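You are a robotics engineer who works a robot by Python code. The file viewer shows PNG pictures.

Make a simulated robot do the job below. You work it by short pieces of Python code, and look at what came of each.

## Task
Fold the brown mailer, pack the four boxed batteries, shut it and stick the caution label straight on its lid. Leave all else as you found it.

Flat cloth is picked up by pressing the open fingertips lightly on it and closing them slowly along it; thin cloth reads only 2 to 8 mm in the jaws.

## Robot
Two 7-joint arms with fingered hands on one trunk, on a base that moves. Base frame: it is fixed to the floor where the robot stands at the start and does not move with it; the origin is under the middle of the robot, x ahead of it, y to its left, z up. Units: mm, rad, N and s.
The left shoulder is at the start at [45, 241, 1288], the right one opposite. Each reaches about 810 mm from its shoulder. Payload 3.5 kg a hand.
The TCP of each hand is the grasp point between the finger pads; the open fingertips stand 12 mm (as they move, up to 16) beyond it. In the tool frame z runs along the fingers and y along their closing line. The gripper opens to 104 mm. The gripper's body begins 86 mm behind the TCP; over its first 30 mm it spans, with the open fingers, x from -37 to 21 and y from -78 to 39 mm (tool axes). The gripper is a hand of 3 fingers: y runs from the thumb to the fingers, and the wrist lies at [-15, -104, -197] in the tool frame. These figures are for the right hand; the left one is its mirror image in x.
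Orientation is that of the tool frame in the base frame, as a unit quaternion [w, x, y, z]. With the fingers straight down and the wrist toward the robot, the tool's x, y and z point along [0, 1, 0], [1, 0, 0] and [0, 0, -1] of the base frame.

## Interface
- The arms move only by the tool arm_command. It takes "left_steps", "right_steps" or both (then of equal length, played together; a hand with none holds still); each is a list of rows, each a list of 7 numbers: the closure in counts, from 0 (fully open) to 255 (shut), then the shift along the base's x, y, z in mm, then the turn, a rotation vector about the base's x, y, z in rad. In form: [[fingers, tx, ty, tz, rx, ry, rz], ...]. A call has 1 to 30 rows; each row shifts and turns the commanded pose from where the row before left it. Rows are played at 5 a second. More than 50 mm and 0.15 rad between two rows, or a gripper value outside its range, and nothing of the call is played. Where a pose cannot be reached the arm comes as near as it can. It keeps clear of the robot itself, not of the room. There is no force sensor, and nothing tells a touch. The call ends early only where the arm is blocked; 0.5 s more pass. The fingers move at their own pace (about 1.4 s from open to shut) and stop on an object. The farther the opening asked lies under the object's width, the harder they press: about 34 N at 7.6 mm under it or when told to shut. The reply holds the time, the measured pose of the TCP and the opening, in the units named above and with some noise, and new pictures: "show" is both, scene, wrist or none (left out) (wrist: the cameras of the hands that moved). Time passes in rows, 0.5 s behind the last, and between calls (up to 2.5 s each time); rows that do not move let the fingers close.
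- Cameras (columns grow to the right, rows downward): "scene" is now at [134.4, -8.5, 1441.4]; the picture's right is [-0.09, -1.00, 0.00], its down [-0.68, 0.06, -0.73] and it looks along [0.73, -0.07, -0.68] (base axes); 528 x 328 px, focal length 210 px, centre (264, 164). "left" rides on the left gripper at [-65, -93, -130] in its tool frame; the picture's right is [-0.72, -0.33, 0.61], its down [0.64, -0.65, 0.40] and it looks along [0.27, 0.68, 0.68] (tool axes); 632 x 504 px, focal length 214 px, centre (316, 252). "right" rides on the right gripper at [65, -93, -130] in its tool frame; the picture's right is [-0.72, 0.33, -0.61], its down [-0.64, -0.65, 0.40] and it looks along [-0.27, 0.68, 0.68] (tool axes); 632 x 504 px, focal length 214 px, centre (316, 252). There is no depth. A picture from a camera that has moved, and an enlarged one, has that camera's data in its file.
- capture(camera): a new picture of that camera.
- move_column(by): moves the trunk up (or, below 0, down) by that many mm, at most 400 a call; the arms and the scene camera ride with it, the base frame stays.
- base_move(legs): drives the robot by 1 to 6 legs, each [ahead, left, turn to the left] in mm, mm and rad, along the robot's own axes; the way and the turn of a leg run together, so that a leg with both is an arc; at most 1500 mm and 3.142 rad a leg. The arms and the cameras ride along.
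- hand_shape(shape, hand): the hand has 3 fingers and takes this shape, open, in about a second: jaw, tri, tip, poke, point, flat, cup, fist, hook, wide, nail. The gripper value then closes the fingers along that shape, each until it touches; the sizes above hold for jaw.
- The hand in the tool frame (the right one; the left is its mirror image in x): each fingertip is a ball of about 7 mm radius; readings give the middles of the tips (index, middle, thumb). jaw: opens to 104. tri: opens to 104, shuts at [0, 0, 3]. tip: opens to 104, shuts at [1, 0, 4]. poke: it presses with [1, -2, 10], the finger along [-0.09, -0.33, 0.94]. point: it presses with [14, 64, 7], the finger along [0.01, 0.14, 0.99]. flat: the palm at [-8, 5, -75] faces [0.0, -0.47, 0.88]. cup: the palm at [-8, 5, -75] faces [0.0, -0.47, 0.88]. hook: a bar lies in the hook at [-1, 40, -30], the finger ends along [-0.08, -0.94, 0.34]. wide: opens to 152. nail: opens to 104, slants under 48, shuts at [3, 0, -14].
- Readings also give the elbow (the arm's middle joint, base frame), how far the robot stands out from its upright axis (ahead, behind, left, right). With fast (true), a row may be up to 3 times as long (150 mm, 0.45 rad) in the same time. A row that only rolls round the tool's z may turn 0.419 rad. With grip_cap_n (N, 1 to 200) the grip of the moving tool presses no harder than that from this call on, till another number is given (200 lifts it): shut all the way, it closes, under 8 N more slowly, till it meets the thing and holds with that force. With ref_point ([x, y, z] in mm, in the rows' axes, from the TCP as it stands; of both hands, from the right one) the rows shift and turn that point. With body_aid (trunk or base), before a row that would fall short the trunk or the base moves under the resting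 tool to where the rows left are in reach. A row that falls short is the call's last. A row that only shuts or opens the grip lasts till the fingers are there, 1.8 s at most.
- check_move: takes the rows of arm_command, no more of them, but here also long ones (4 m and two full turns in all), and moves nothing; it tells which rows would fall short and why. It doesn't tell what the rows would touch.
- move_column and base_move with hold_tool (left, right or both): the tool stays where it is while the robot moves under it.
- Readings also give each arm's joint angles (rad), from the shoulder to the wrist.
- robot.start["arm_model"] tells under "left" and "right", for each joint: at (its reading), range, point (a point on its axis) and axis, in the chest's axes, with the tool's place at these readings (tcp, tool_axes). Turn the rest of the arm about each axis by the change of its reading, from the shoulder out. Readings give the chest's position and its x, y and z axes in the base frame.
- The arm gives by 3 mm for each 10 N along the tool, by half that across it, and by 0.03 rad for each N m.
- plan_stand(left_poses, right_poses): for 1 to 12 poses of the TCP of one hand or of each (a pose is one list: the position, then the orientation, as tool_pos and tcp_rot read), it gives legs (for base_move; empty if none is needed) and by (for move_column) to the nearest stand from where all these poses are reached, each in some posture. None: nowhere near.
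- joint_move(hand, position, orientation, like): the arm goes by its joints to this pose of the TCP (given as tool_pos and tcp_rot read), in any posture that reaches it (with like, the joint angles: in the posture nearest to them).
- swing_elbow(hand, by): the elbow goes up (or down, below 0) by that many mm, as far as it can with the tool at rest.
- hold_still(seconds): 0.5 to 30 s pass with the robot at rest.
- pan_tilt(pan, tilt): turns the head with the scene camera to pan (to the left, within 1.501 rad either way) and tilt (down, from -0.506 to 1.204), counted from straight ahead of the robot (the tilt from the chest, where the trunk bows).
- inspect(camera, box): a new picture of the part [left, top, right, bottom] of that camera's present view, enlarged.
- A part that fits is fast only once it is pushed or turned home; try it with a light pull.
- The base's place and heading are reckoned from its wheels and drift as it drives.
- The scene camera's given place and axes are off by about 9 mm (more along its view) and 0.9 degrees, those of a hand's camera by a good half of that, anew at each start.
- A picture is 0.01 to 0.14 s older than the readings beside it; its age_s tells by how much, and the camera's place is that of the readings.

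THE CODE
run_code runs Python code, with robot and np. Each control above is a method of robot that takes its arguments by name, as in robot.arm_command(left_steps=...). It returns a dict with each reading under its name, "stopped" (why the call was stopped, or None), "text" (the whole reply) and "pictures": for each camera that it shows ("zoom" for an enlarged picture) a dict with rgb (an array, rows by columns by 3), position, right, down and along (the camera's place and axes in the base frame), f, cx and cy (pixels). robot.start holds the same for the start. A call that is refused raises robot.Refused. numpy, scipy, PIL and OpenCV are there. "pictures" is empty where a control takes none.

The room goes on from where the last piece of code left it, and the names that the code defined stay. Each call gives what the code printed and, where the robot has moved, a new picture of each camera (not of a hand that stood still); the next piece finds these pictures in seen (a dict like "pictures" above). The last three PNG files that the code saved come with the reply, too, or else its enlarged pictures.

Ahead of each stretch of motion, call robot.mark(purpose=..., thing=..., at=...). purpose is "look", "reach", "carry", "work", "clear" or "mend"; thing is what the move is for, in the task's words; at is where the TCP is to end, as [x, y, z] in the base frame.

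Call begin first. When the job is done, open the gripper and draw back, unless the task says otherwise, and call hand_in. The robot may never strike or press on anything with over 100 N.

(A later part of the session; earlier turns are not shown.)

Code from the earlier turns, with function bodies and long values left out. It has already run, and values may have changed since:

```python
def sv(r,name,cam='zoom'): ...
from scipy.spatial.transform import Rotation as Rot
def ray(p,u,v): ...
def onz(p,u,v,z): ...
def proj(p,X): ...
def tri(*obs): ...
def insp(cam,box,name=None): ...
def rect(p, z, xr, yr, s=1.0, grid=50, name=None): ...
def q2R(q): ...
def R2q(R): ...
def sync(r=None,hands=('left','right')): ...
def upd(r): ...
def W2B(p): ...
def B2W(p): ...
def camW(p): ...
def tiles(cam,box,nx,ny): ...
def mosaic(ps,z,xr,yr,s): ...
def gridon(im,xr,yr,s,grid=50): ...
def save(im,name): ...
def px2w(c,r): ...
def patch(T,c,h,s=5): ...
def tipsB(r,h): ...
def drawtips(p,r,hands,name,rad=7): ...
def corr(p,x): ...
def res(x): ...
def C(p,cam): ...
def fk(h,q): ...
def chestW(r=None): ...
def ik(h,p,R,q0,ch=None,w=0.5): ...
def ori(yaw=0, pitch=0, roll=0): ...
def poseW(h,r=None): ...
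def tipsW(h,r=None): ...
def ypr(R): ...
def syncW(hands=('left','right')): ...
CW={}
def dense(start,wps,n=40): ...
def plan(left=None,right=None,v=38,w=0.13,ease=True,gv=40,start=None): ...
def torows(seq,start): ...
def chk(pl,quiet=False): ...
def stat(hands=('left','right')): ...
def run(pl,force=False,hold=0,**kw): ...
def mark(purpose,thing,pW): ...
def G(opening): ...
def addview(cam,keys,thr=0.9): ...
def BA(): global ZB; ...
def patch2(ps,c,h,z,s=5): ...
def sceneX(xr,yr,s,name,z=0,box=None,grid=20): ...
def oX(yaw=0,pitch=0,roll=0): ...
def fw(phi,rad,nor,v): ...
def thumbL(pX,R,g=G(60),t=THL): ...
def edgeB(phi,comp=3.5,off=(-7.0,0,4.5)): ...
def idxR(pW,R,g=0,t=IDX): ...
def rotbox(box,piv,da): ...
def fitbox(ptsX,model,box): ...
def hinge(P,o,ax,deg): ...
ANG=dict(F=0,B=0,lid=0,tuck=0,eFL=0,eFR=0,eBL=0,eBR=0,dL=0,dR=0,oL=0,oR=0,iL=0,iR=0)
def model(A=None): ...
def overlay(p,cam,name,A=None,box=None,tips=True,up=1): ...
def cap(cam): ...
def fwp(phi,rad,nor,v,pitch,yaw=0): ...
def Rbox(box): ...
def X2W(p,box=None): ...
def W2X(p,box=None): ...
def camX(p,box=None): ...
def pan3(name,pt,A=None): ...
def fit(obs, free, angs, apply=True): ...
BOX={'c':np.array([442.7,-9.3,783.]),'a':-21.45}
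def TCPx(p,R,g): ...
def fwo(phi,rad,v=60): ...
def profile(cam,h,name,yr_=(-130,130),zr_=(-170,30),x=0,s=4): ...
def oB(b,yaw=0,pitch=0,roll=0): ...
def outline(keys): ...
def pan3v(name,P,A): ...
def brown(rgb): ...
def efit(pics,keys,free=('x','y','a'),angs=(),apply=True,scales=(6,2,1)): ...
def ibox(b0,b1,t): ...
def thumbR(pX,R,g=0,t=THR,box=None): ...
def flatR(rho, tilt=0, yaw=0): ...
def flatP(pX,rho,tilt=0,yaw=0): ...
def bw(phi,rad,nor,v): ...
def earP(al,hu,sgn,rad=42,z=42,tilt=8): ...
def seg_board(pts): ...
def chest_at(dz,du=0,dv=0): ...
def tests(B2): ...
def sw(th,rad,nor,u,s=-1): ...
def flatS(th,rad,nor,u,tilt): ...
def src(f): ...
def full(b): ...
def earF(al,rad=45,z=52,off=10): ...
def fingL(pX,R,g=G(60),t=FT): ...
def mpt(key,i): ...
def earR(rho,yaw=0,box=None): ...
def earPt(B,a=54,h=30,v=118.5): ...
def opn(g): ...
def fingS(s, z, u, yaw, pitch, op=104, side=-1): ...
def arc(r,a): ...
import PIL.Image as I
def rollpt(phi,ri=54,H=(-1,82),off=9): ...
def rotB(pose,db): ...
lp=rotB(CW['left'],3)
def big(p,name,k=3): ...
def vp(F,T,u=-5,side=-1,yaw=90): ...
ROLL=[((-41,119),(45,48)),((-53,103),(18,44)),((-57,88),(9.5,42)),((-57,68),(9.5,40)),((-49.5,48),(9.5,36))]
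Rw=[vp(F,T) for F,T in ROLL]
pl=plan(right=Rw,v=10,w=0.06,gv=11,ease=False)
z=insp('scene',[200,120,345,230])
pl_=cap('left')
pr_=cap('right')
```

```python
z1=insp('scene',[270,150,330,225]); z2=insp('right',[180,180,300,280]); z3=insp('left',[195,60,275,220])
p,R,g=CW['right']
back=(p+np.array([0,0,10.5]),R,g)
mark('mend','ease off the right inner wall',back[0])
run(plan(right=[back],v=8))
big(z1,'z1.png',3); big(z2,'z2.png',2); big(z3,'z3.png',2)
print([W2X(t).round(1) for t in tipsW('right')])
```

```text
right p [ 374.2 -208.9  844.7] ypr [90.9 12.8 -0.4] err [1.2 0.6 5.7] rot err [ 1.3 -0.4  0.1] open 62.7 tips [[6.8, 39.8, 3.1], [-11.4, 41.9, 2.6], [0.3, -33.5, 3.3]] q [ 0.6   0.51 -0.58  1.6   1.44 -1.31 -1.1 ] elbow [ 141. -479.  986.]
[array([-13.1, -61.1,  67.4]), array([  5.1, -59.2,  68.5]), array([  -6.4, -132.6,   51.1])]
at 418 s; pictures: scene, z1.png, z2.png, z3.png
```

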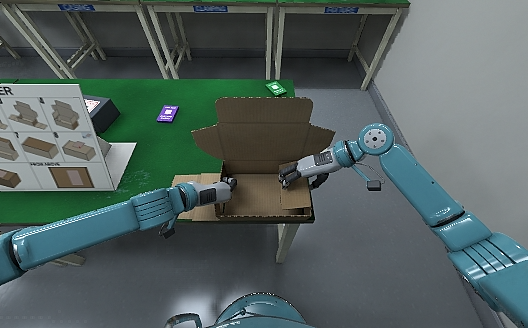

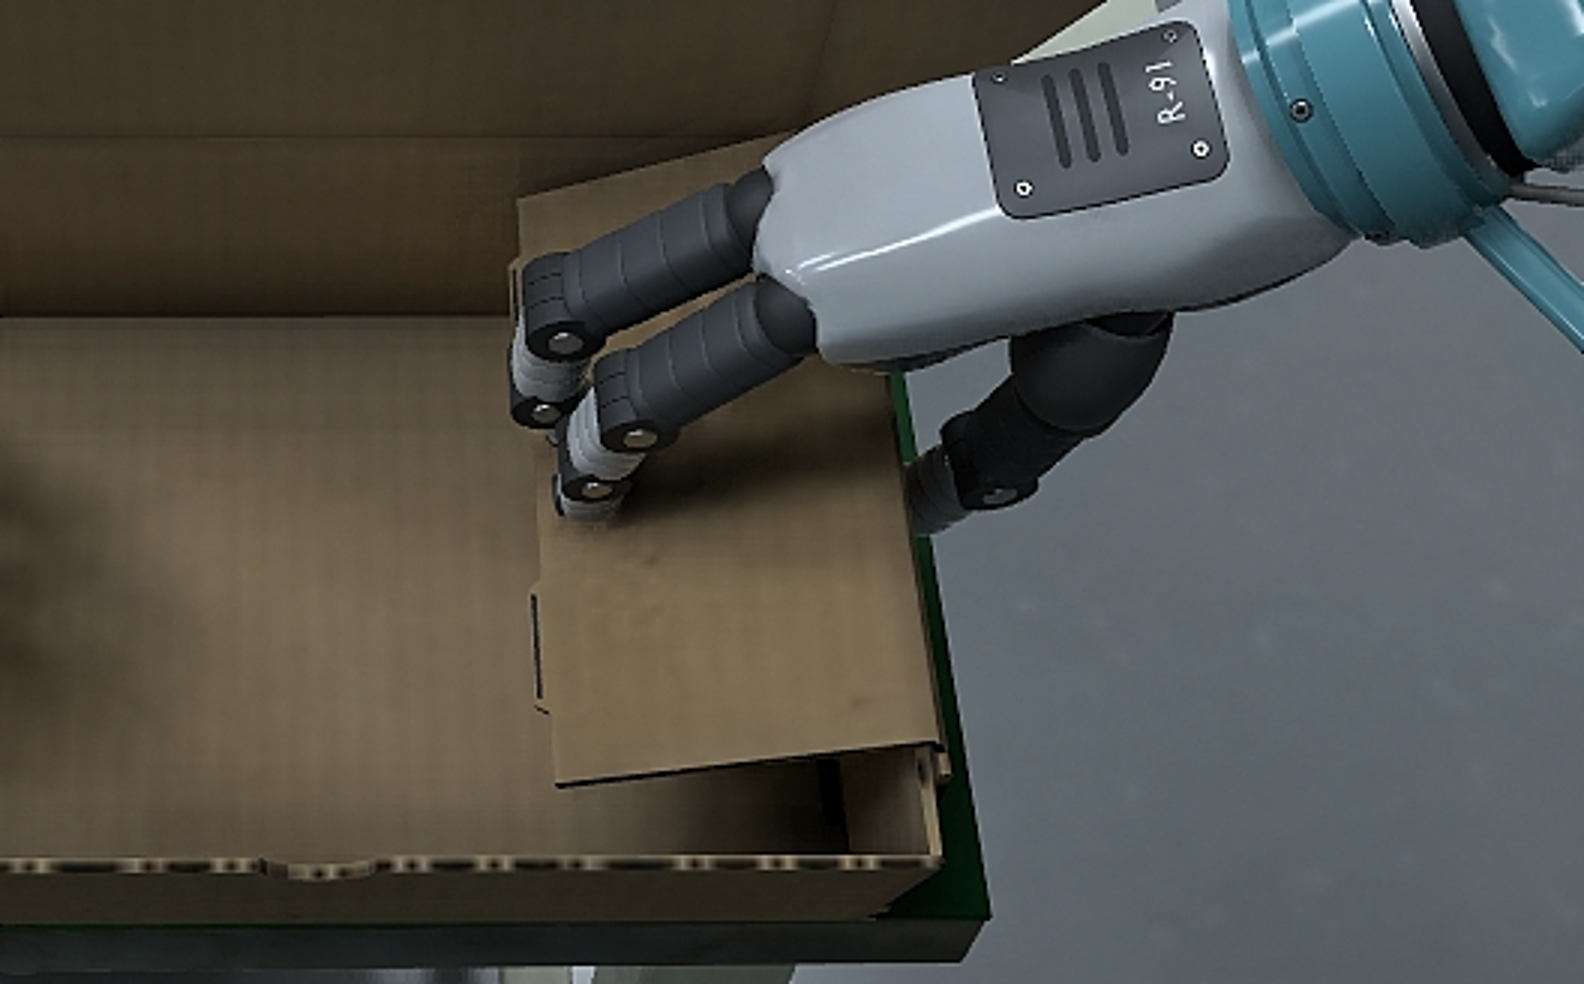

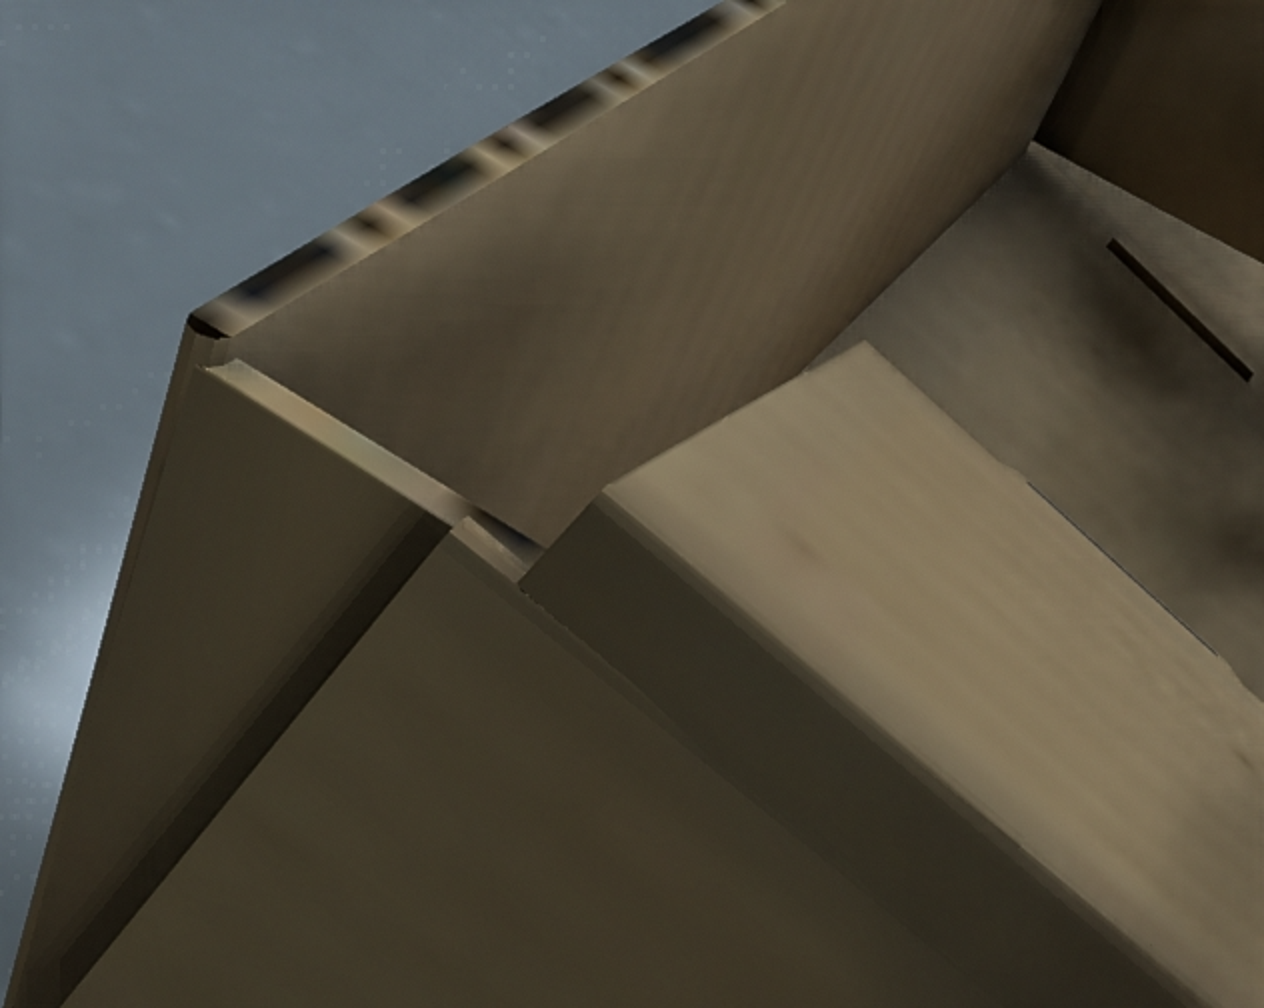

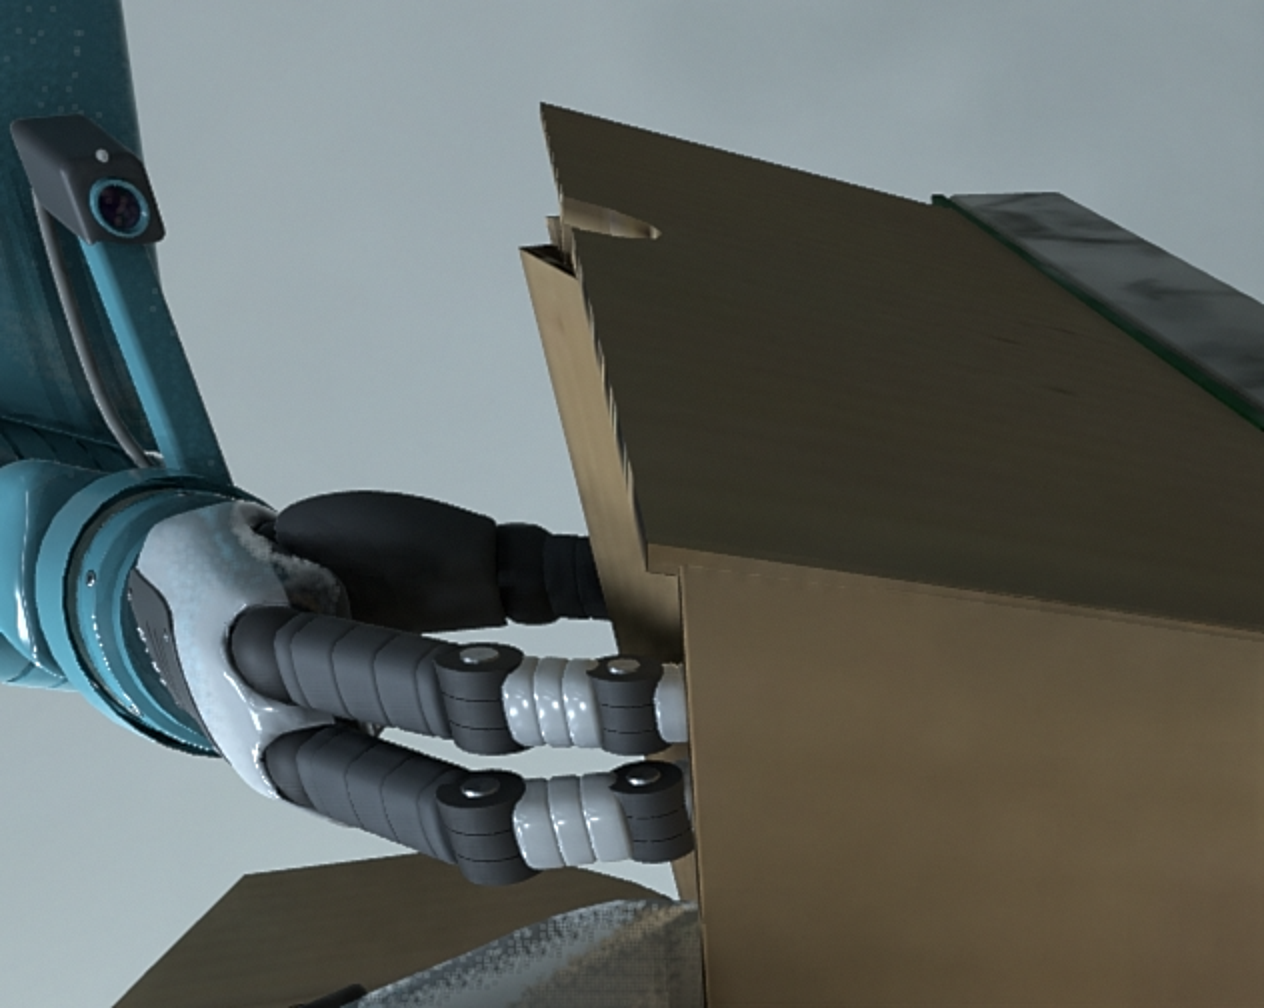

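```python
def oriL(yaw,pitch,lam,side=-1):
    # yaw/pitch of the closing line, lam = lean of the hand's top toward the box middle
    y=np.array([np.cos(np.radians(pitch))*np.cos(np.radians(yaw)),np.cos(np.radians(pitch))*np.sin(np.radians(yaw)),np.sin(np.radians(pitch))])
    z0=np.array([0,0,-1.]); z0-=y*(z0@y); z0/=np.linalg.norm(z0)
    x0=np.cross(y,z0)
    z=z0*np.cos(np.radians(lam))+side*x0*np.sin(np.radians(lam))
    return Rbox(BOX)*Rot.from_matrix(np.array([np.cross(y,z),y,z]).T)
def fp(F,yaw,pitch,lam,op,side=-1,tx=2.4):
    R=oriL(yaw,pitch,lam,side); t=np.array([tx*side,(op+13.5)/2,3.6])
    return (X2W(F)-R.apply(t),R,G(op))
def tipsX(pose,side=-1):
    p,R,g=pose; h=(opn(g)+13.5)/2
    return [W2X(p+R.apply(t)).round(1) for t in ([-6*side,h,3.2],[11*side,h,3.8],[0,-h,2.5])]
A=[fp((-7,-63,78),89,20,0,76),fp((-11,-63,81),78,23,0,98),fp((-17,-63,82),60,22,2,104),fp((-20,-62,82),40,22,5,104),fp((-20,-60,81),20,22,9,100),fp((-20,-59,80),15,24,10,60)]
for a in A: print(tipsX(a))
pl=plan(right=A,v=22,w=0.11,gv=24)
print(len(pl['right']),[round(x[2]) for x in pl['right']]); print(chk(pl))
```

```text
[array([-15.4, -63. ,  78.4]), array([  1.6, -63.1,  77.8]), array([ -10.9, -147.4,   48.4])]
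[array([-19.2, -61.4,  81.4]), array([ -2.6, -64.7,  80.8]), array([ -34.8, -163.3,   38.4])]
[array([-24.3, -58.8,  82.1]), array([ -9.6, -67.3,  82.1]), array([ -73.8, -156.5,   38.9])]
[array([-25.3, -55.5,  81.7]), array([-14.6, -68.7,  82.5]), array([-105.3, -130.3,   38.8])]
[array([-22.5, -52. ,  80.1]), array([-17.5, -68.2,  82.1]), array([-120. ,  -93.7,   39.1])]
[array([-21.7, -50.8,  79. ]), array([-18.3, -67.4,  81.2]), array([-85.8, -74. ,  50.7])]
21 [129, 106, 83, 60, 37, 15, 10, 5, 0, 0, 0, 0, 1, 4, 6, 9, 27, 50, 73, 96, 108]
check: every row is in reach
right fingertips at the last pose, as now bent (base frame): [[554.0, -647.0, 863.0], [563.0, -662.0, 867.0], [497.0, -685.0, 835.0]]
True
at 421 s; pictures: scene
```

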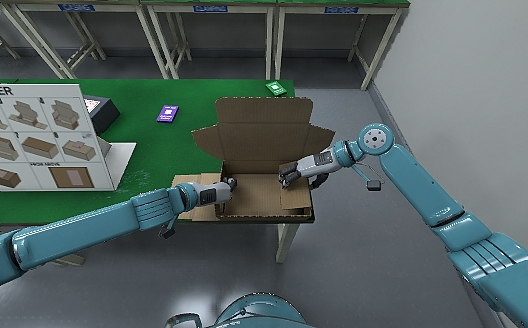

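```python
mark('mend','push the front wall of the mailer upright',A[-1][0])
run(pl,hold=1)
ANG.update(B=90,oR=88,iR=100,F=89)
z=insp('scene',[200,120,345,230]); pl_=cap('left'); pr_=cap('right')
overlay(z,'scene','z.png',up=3); overlay(pl_,'left','l.png',up=2); overlay(pr_,'right','r.png',up=2)
print([W2X(t).round(1) for t in tipsW('right')])
```

```text
right p [ 325.3 -174.   850.8] ypr [12.  24.5 -9. ] err [-0.2  0.1 -0.1] rot err [ 0.1 -0.2  0.3] open 60.4 tips [[6.2, 37.4, 4.2], [-10.8, 38.7, 4.0], [0.1, -38.1, 3.4]] q [-0.1   0.2  -0.7   2.22 -0.62 -1.03  0.5 ] elbow [ -50. -388.  920.]
[array([-21.1, -50.3,  78.4]), array([-16.8, -66.4,  81.8]), array([-86.7, -74.2,  49.1])]
at 428 s; pictures: scene, right, z.png, l.png, r.png
```

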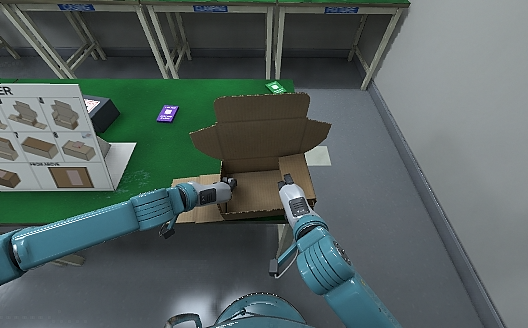

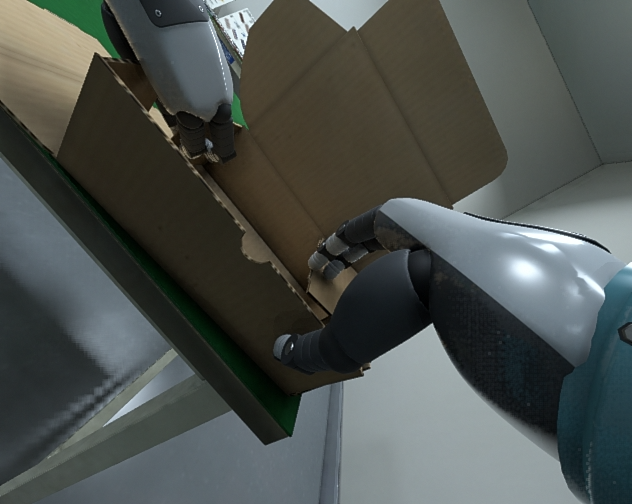

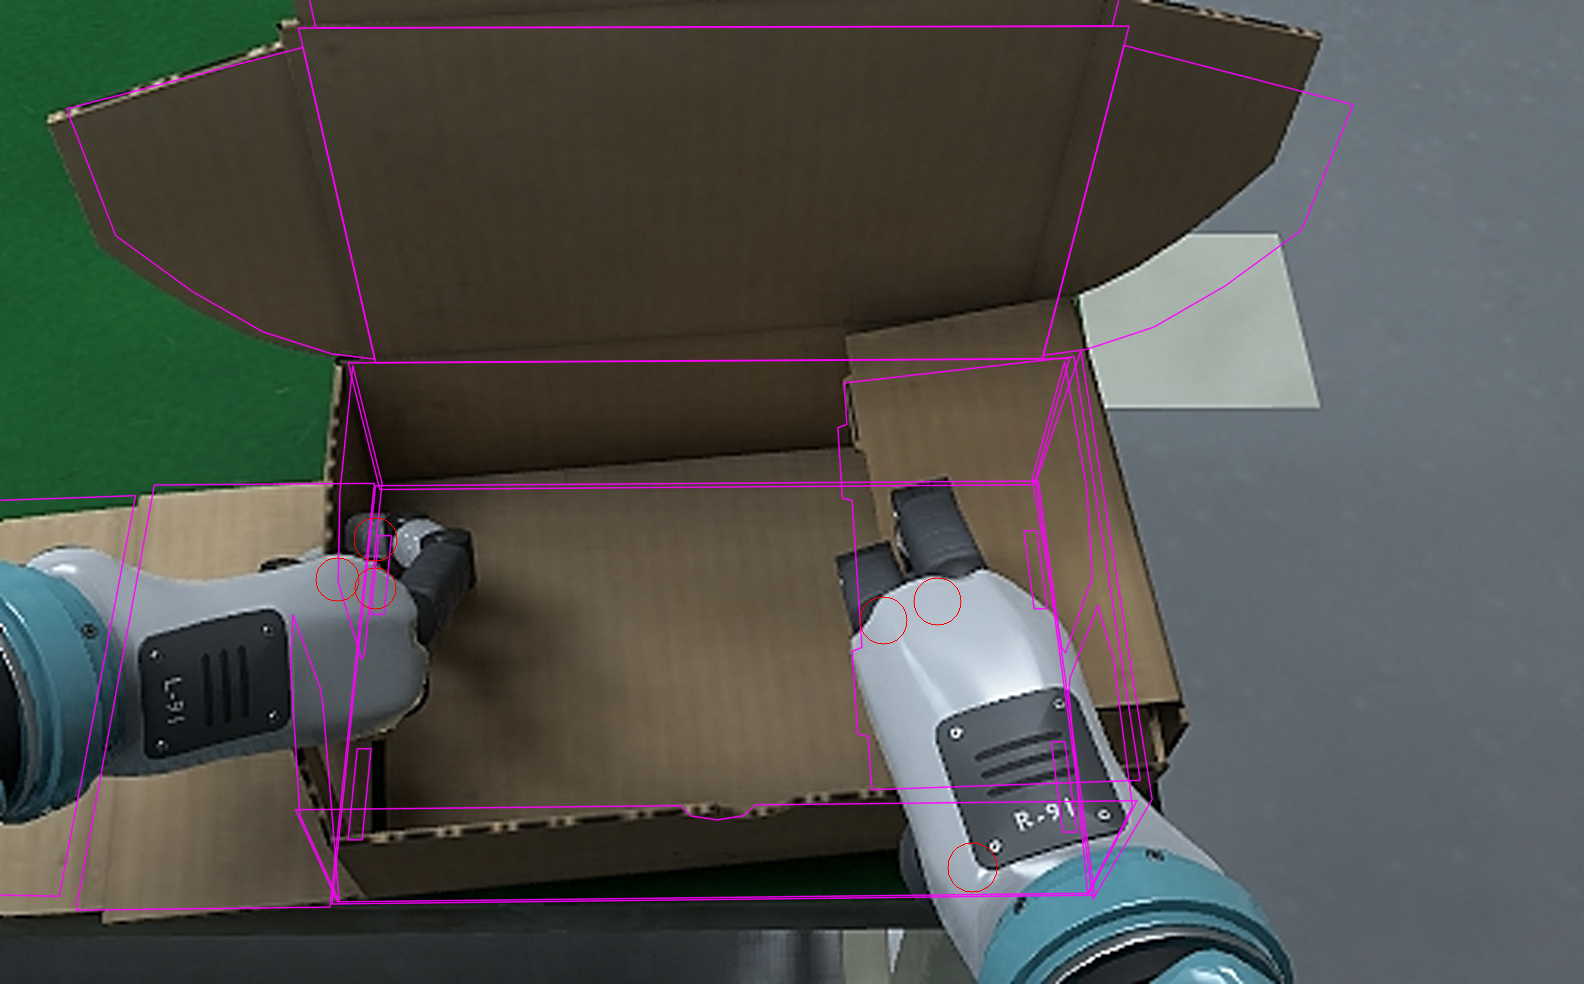

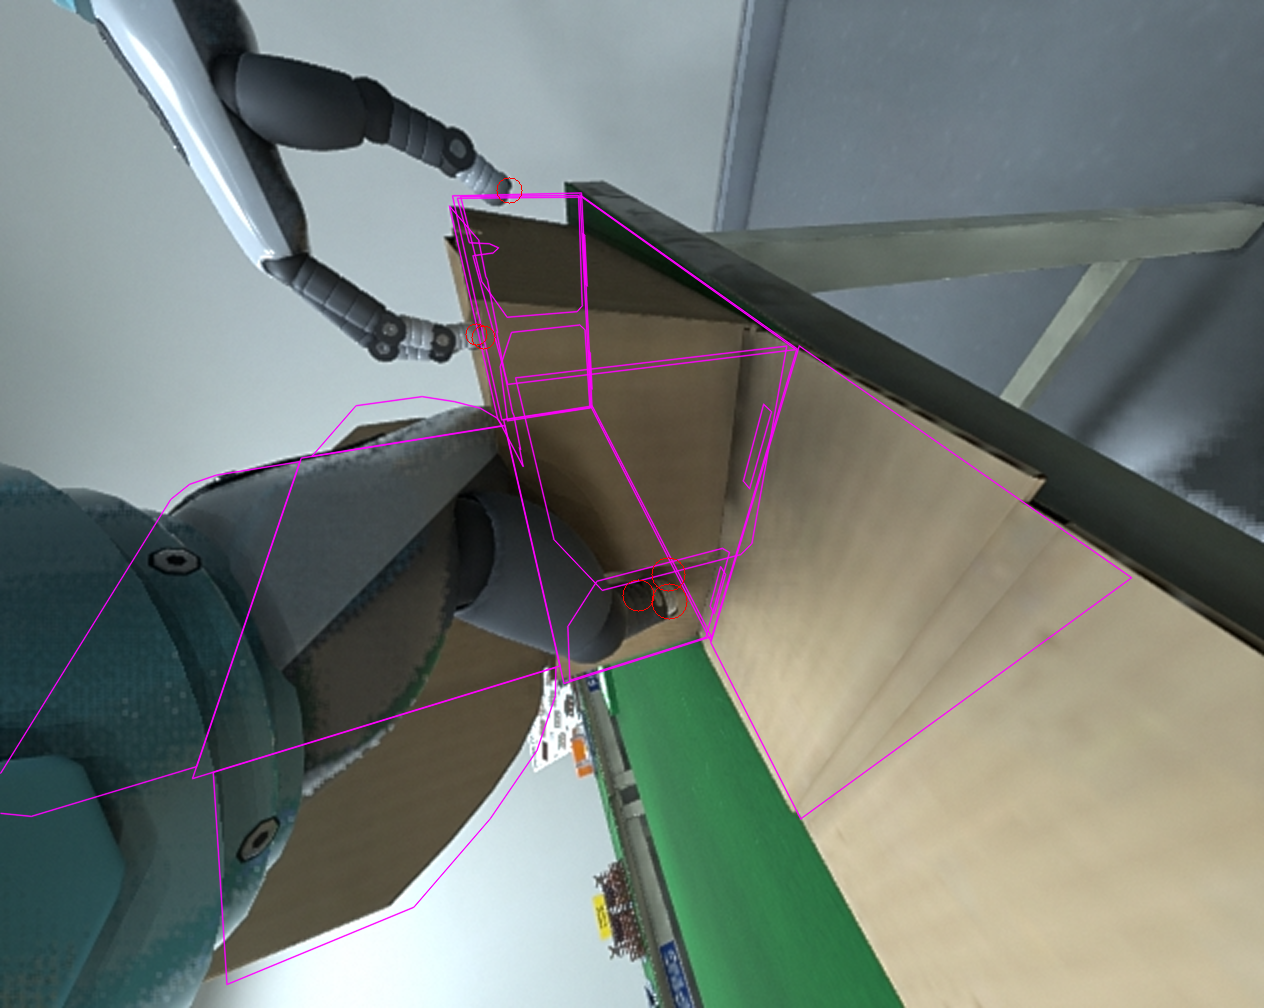

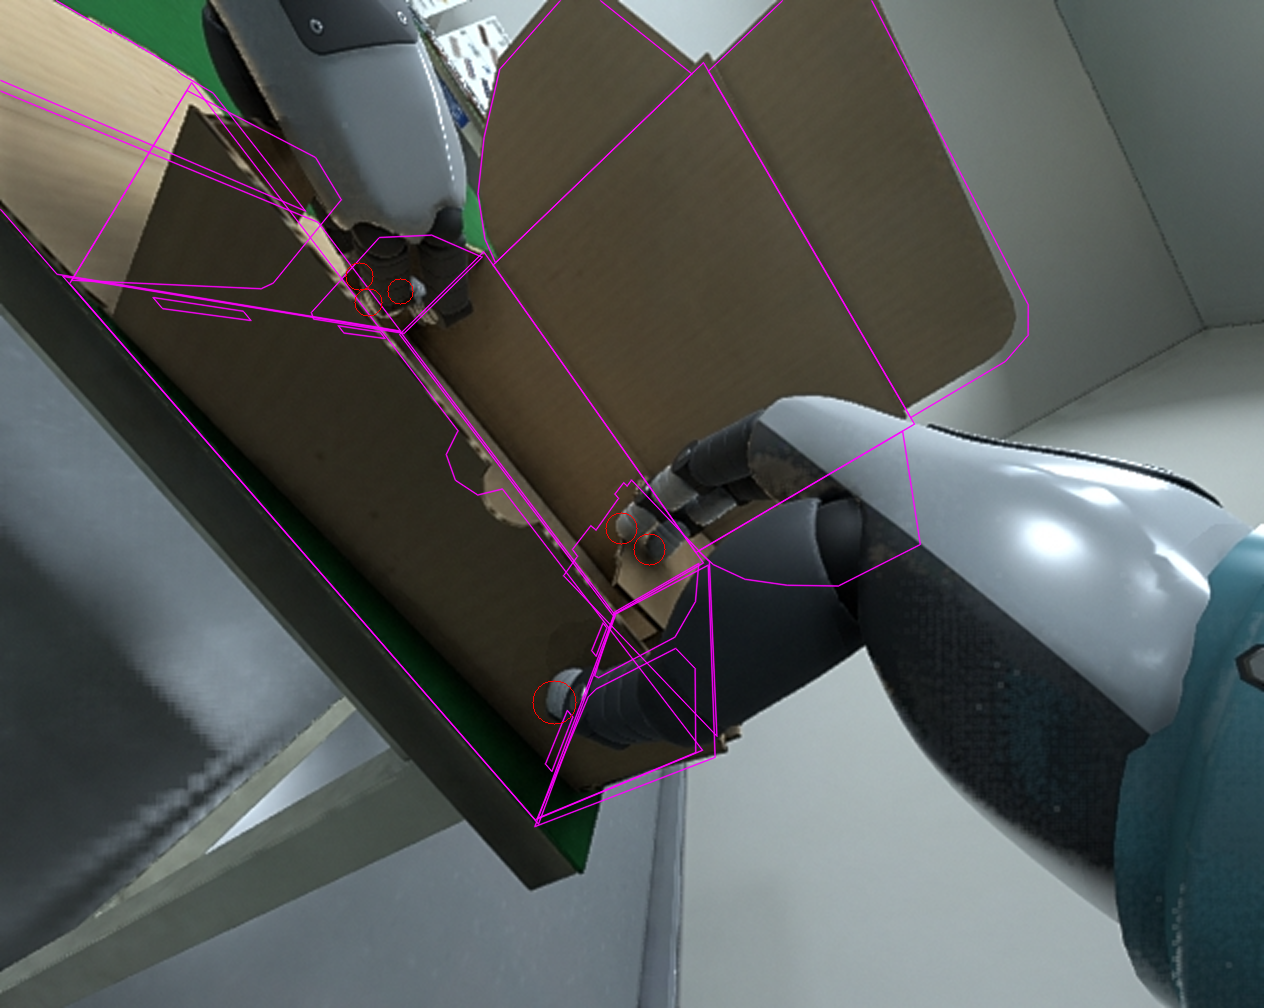

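```python
zc=C(z,'scene'); lc=C(pl_,'left'); rc=C(pr_,'right')
print(outline(['iL'])[:1] if False else '')
def pfit(obs,free=('x','y','a'),angs=(),apply=True):
    # obs: (calibrated pic, col,row, panel, vertex index)
    from scipy.optimize import least_squares
    def unpack(x):
        b={'c':BOX['c'].copy(),'a':BOX['a'],'rx':BOX.get('rx',0),'ry':BOX.get('ry',0)}; A=dict(ANG)
        for k,v in zip(free,x):
            if k in 'xyz': b['c']['xyz'.index(k)]=v
            else: b[k]=v
        for k,v in zip(angs,x[len(free):]): A[k]=v
        return b,A
    def f(x):
        b,A=unpack(x); M=model(A); o=[]
        for p,u,v,n,i in obs:
            o+=list(np.ravel(proj(p,X2W(M[n][i],b)))[:2]-np.array([u,v]))
        return np.array(o)
    x0=[BOX['c']['xyz'.index(k)] if k in 'xyz' else BOX.get(k,0) for k in free]+[ANG[k] for k in angs]
    s=least_squares(f,np.array(x0,float),loss='soft_l1',f_scale=2)
    b,A=unpack(s.x); print('res',np.linalg.norm(s.fun.reshape(-1,2),axis=1).round(1),{k:np.round(v,1) for k,v in b.items()},{k:round(A[k],1) for k in angs})
    if apply: BOX.update(b); ANG.update(A)
obs=[(zc,103/3,922/3,'oL',1),(zc,140/3,495/3,'oL',2),(zc,368/3,897/3,'base',1),(zc,48/3,118/3,'dL',5),(zc,1322/3,38/3,'dR',5),
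     (zc,1275/3,160/3,'dR',4),(zc,100/3,248/3,'dL',4),(zc,335/3,360/3,'B',2),(zc,340/3,842/3,'F',7),(rc,190/2,105/2,'F',7),(rc,112/2,315/2,'base',1),(rc,725/2,755/2,'F',1),(zc,1185/3,722/3,'oR',1),(zc,846/3,336/3,'iR',10)]
pfit(obs,angs=('B','F','oR','iR'))
overlay(z,'scene','z.png',up=3); overlay(pr_,'right','r.png',up=2)
print([W2X(t).round(1) for t in tipsW('right')],W2X(CW['left'][0]))
```

```text
res [2.8 1.9 1.2 2.9 0.5 0.9 2.1 2.2 1.  4.  5.3 5.5 1.7 0.8] {'c': array([ 392.2, -112.4,  783. ]), 'a': np.float64(5.9), 'rx': np.int64(0), 'ry': np.int64(0)} {'B': np.float64(90.7), 'F': np.float64(79.9), 'oR': np.float64(85.5), 'iR': np.float64(100.8)}
[array([-38.2, -42.7,  78.4]), array([-35.4, -59.1,  81.8]), array([-105.7,  -60.7,   49.1])] [ 19.933 120.401  29.936]
at 428 s; pictures: z.png, r.png
```

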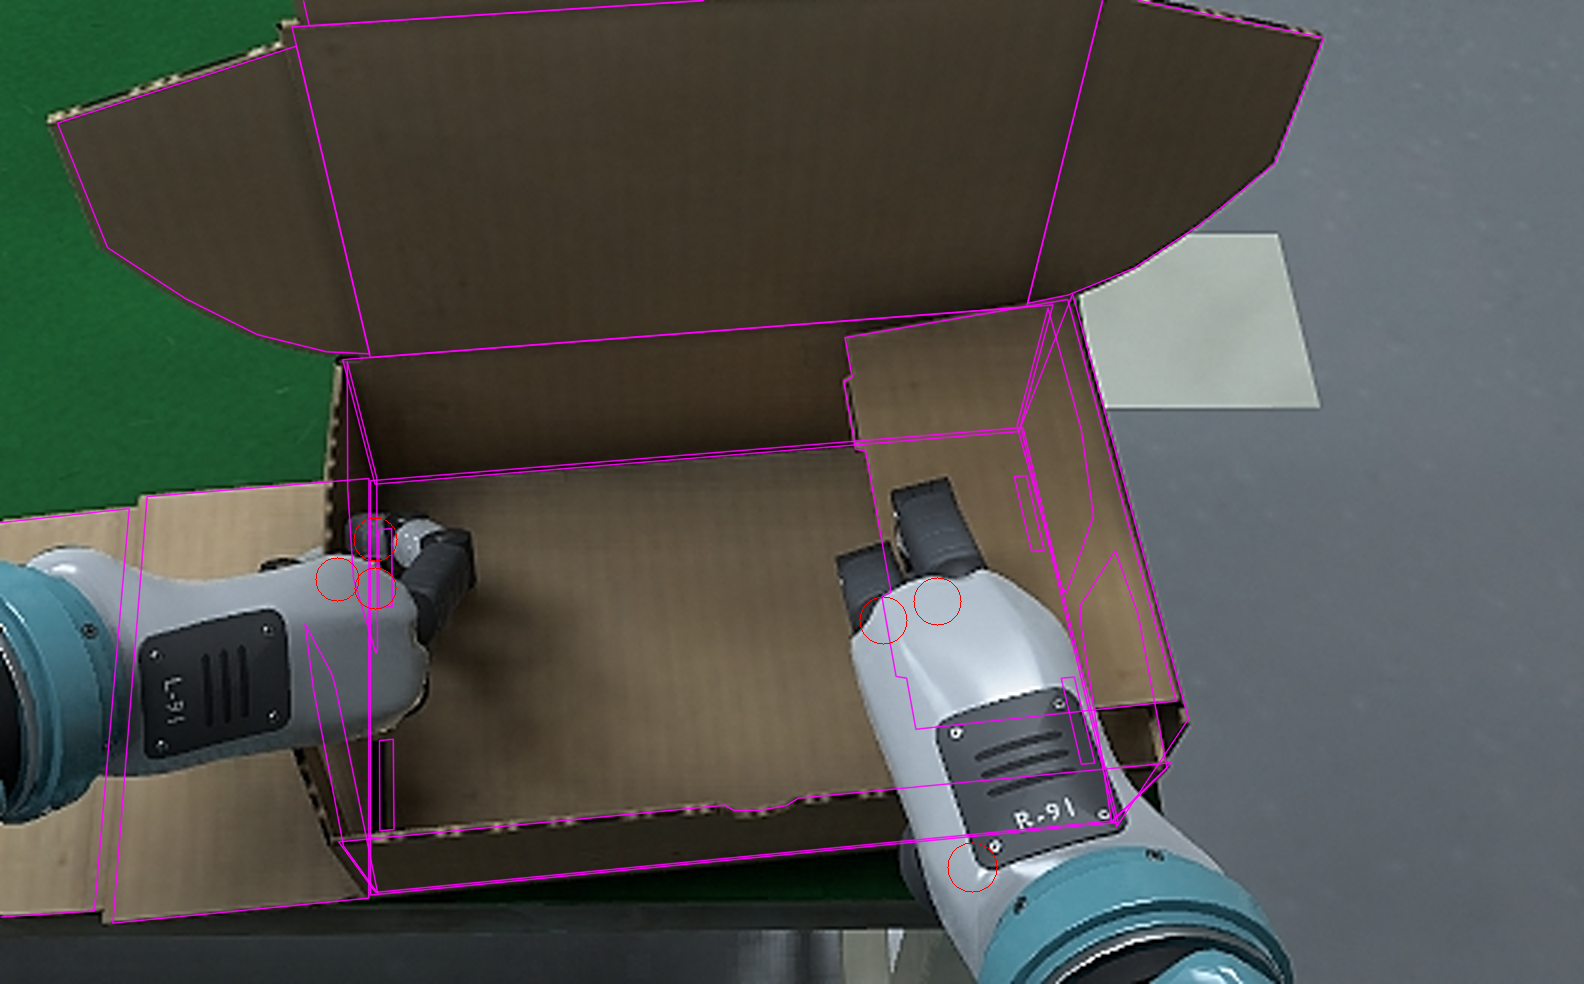

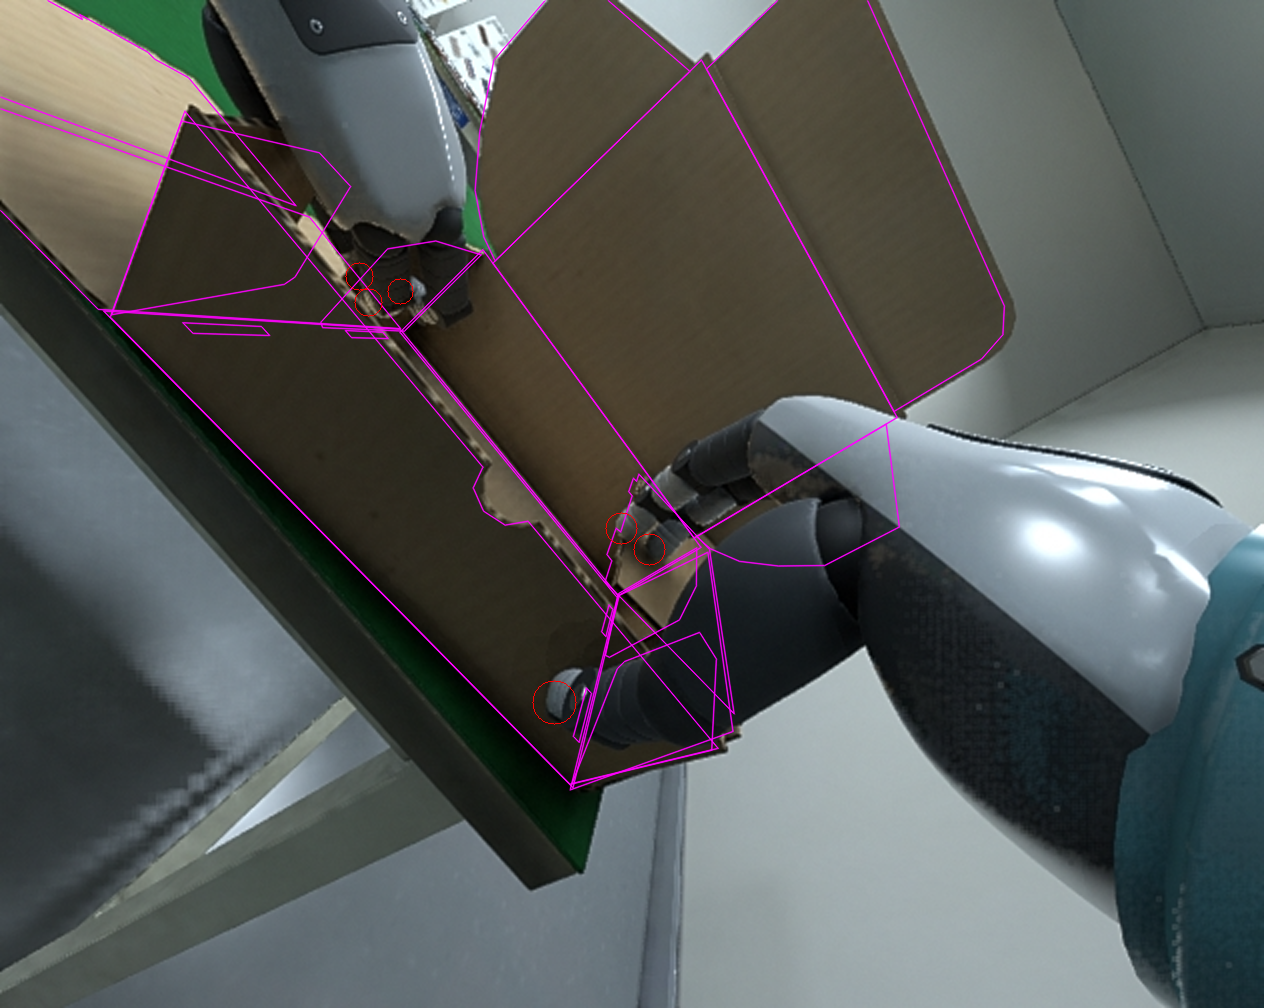

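```python
p,R,g=CW['left']; lp=(p+np.array([0,0,-8.]),R,255)
mark('work','hold the mailer down by its ear',lp[0])
run(plan(left=[lp],v=6),grip_cap_n=200)
a5=fp((-33,-53,78),14,27,10,48)
print(tipsX(a5))
pl=plan(right=[a5],v=4,gv=8.5,ease=False); print([round(x[2]) for x in pl['right']])
mark('mend','push the front wall of the mailer upright',a5[0])
run(pl)
ANG.update(F=89,B=92)
z=insp('scene',[200,120,345,230]); pl_=cap('left'); pr_=cap('right')
overlay(z,'scene','z.png',up=3); overlay(pl_,'left','l.png',up=2); overlay(pr_,'right','r.png',up=2)
print([W2X(t).round(1) for t in tipsW('right')])
```

```text
left p [400.2   7.2 812.7] ypr [-88.5   1.1  48.8] err [ 0.6 -2.2  7.8] rot err [-0.7 -0.8 -0.1] open 2.8 tips [[-6.1, 5.2, 3.0], [10.7, 6.2, 2.4], [-1.5, -6.5, 0.6]] q [ 0.66  0.82 -1.25  1.94  0.15 -0.44 -0.34] elbow [ 119.  340. 1027.]
[array([-34.5, -44.8,  77.1]), array([-31.5, -61.4,  79.2]), array([-87.1, -63.9,  50.7])]
[115, 123, 130, 137]
right p [ 334.  -176.6  852.6] ypr [15.5 27.4 -8.8] err [-2.7 -1.   2.8] rot err [ 0.2 -0.   0.2] open 41.4 tips [[5.9, 25.0, 3.3], [-10.9, 27.2, 3.1], [0.3, -26.1, 2.3]] q [-0.09  0.27 -0.69  2.21 -0.56 -0.92  0.51] elbow [ -45. -405.  919.]
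[array([-42.3, -46.9,  77.2]), array([-37.8, -62.7,  80.9]), array([-86. , -63.3,  55.6])]
at 430 s; pictures: scene, right, z.png, l.png, r.png
```

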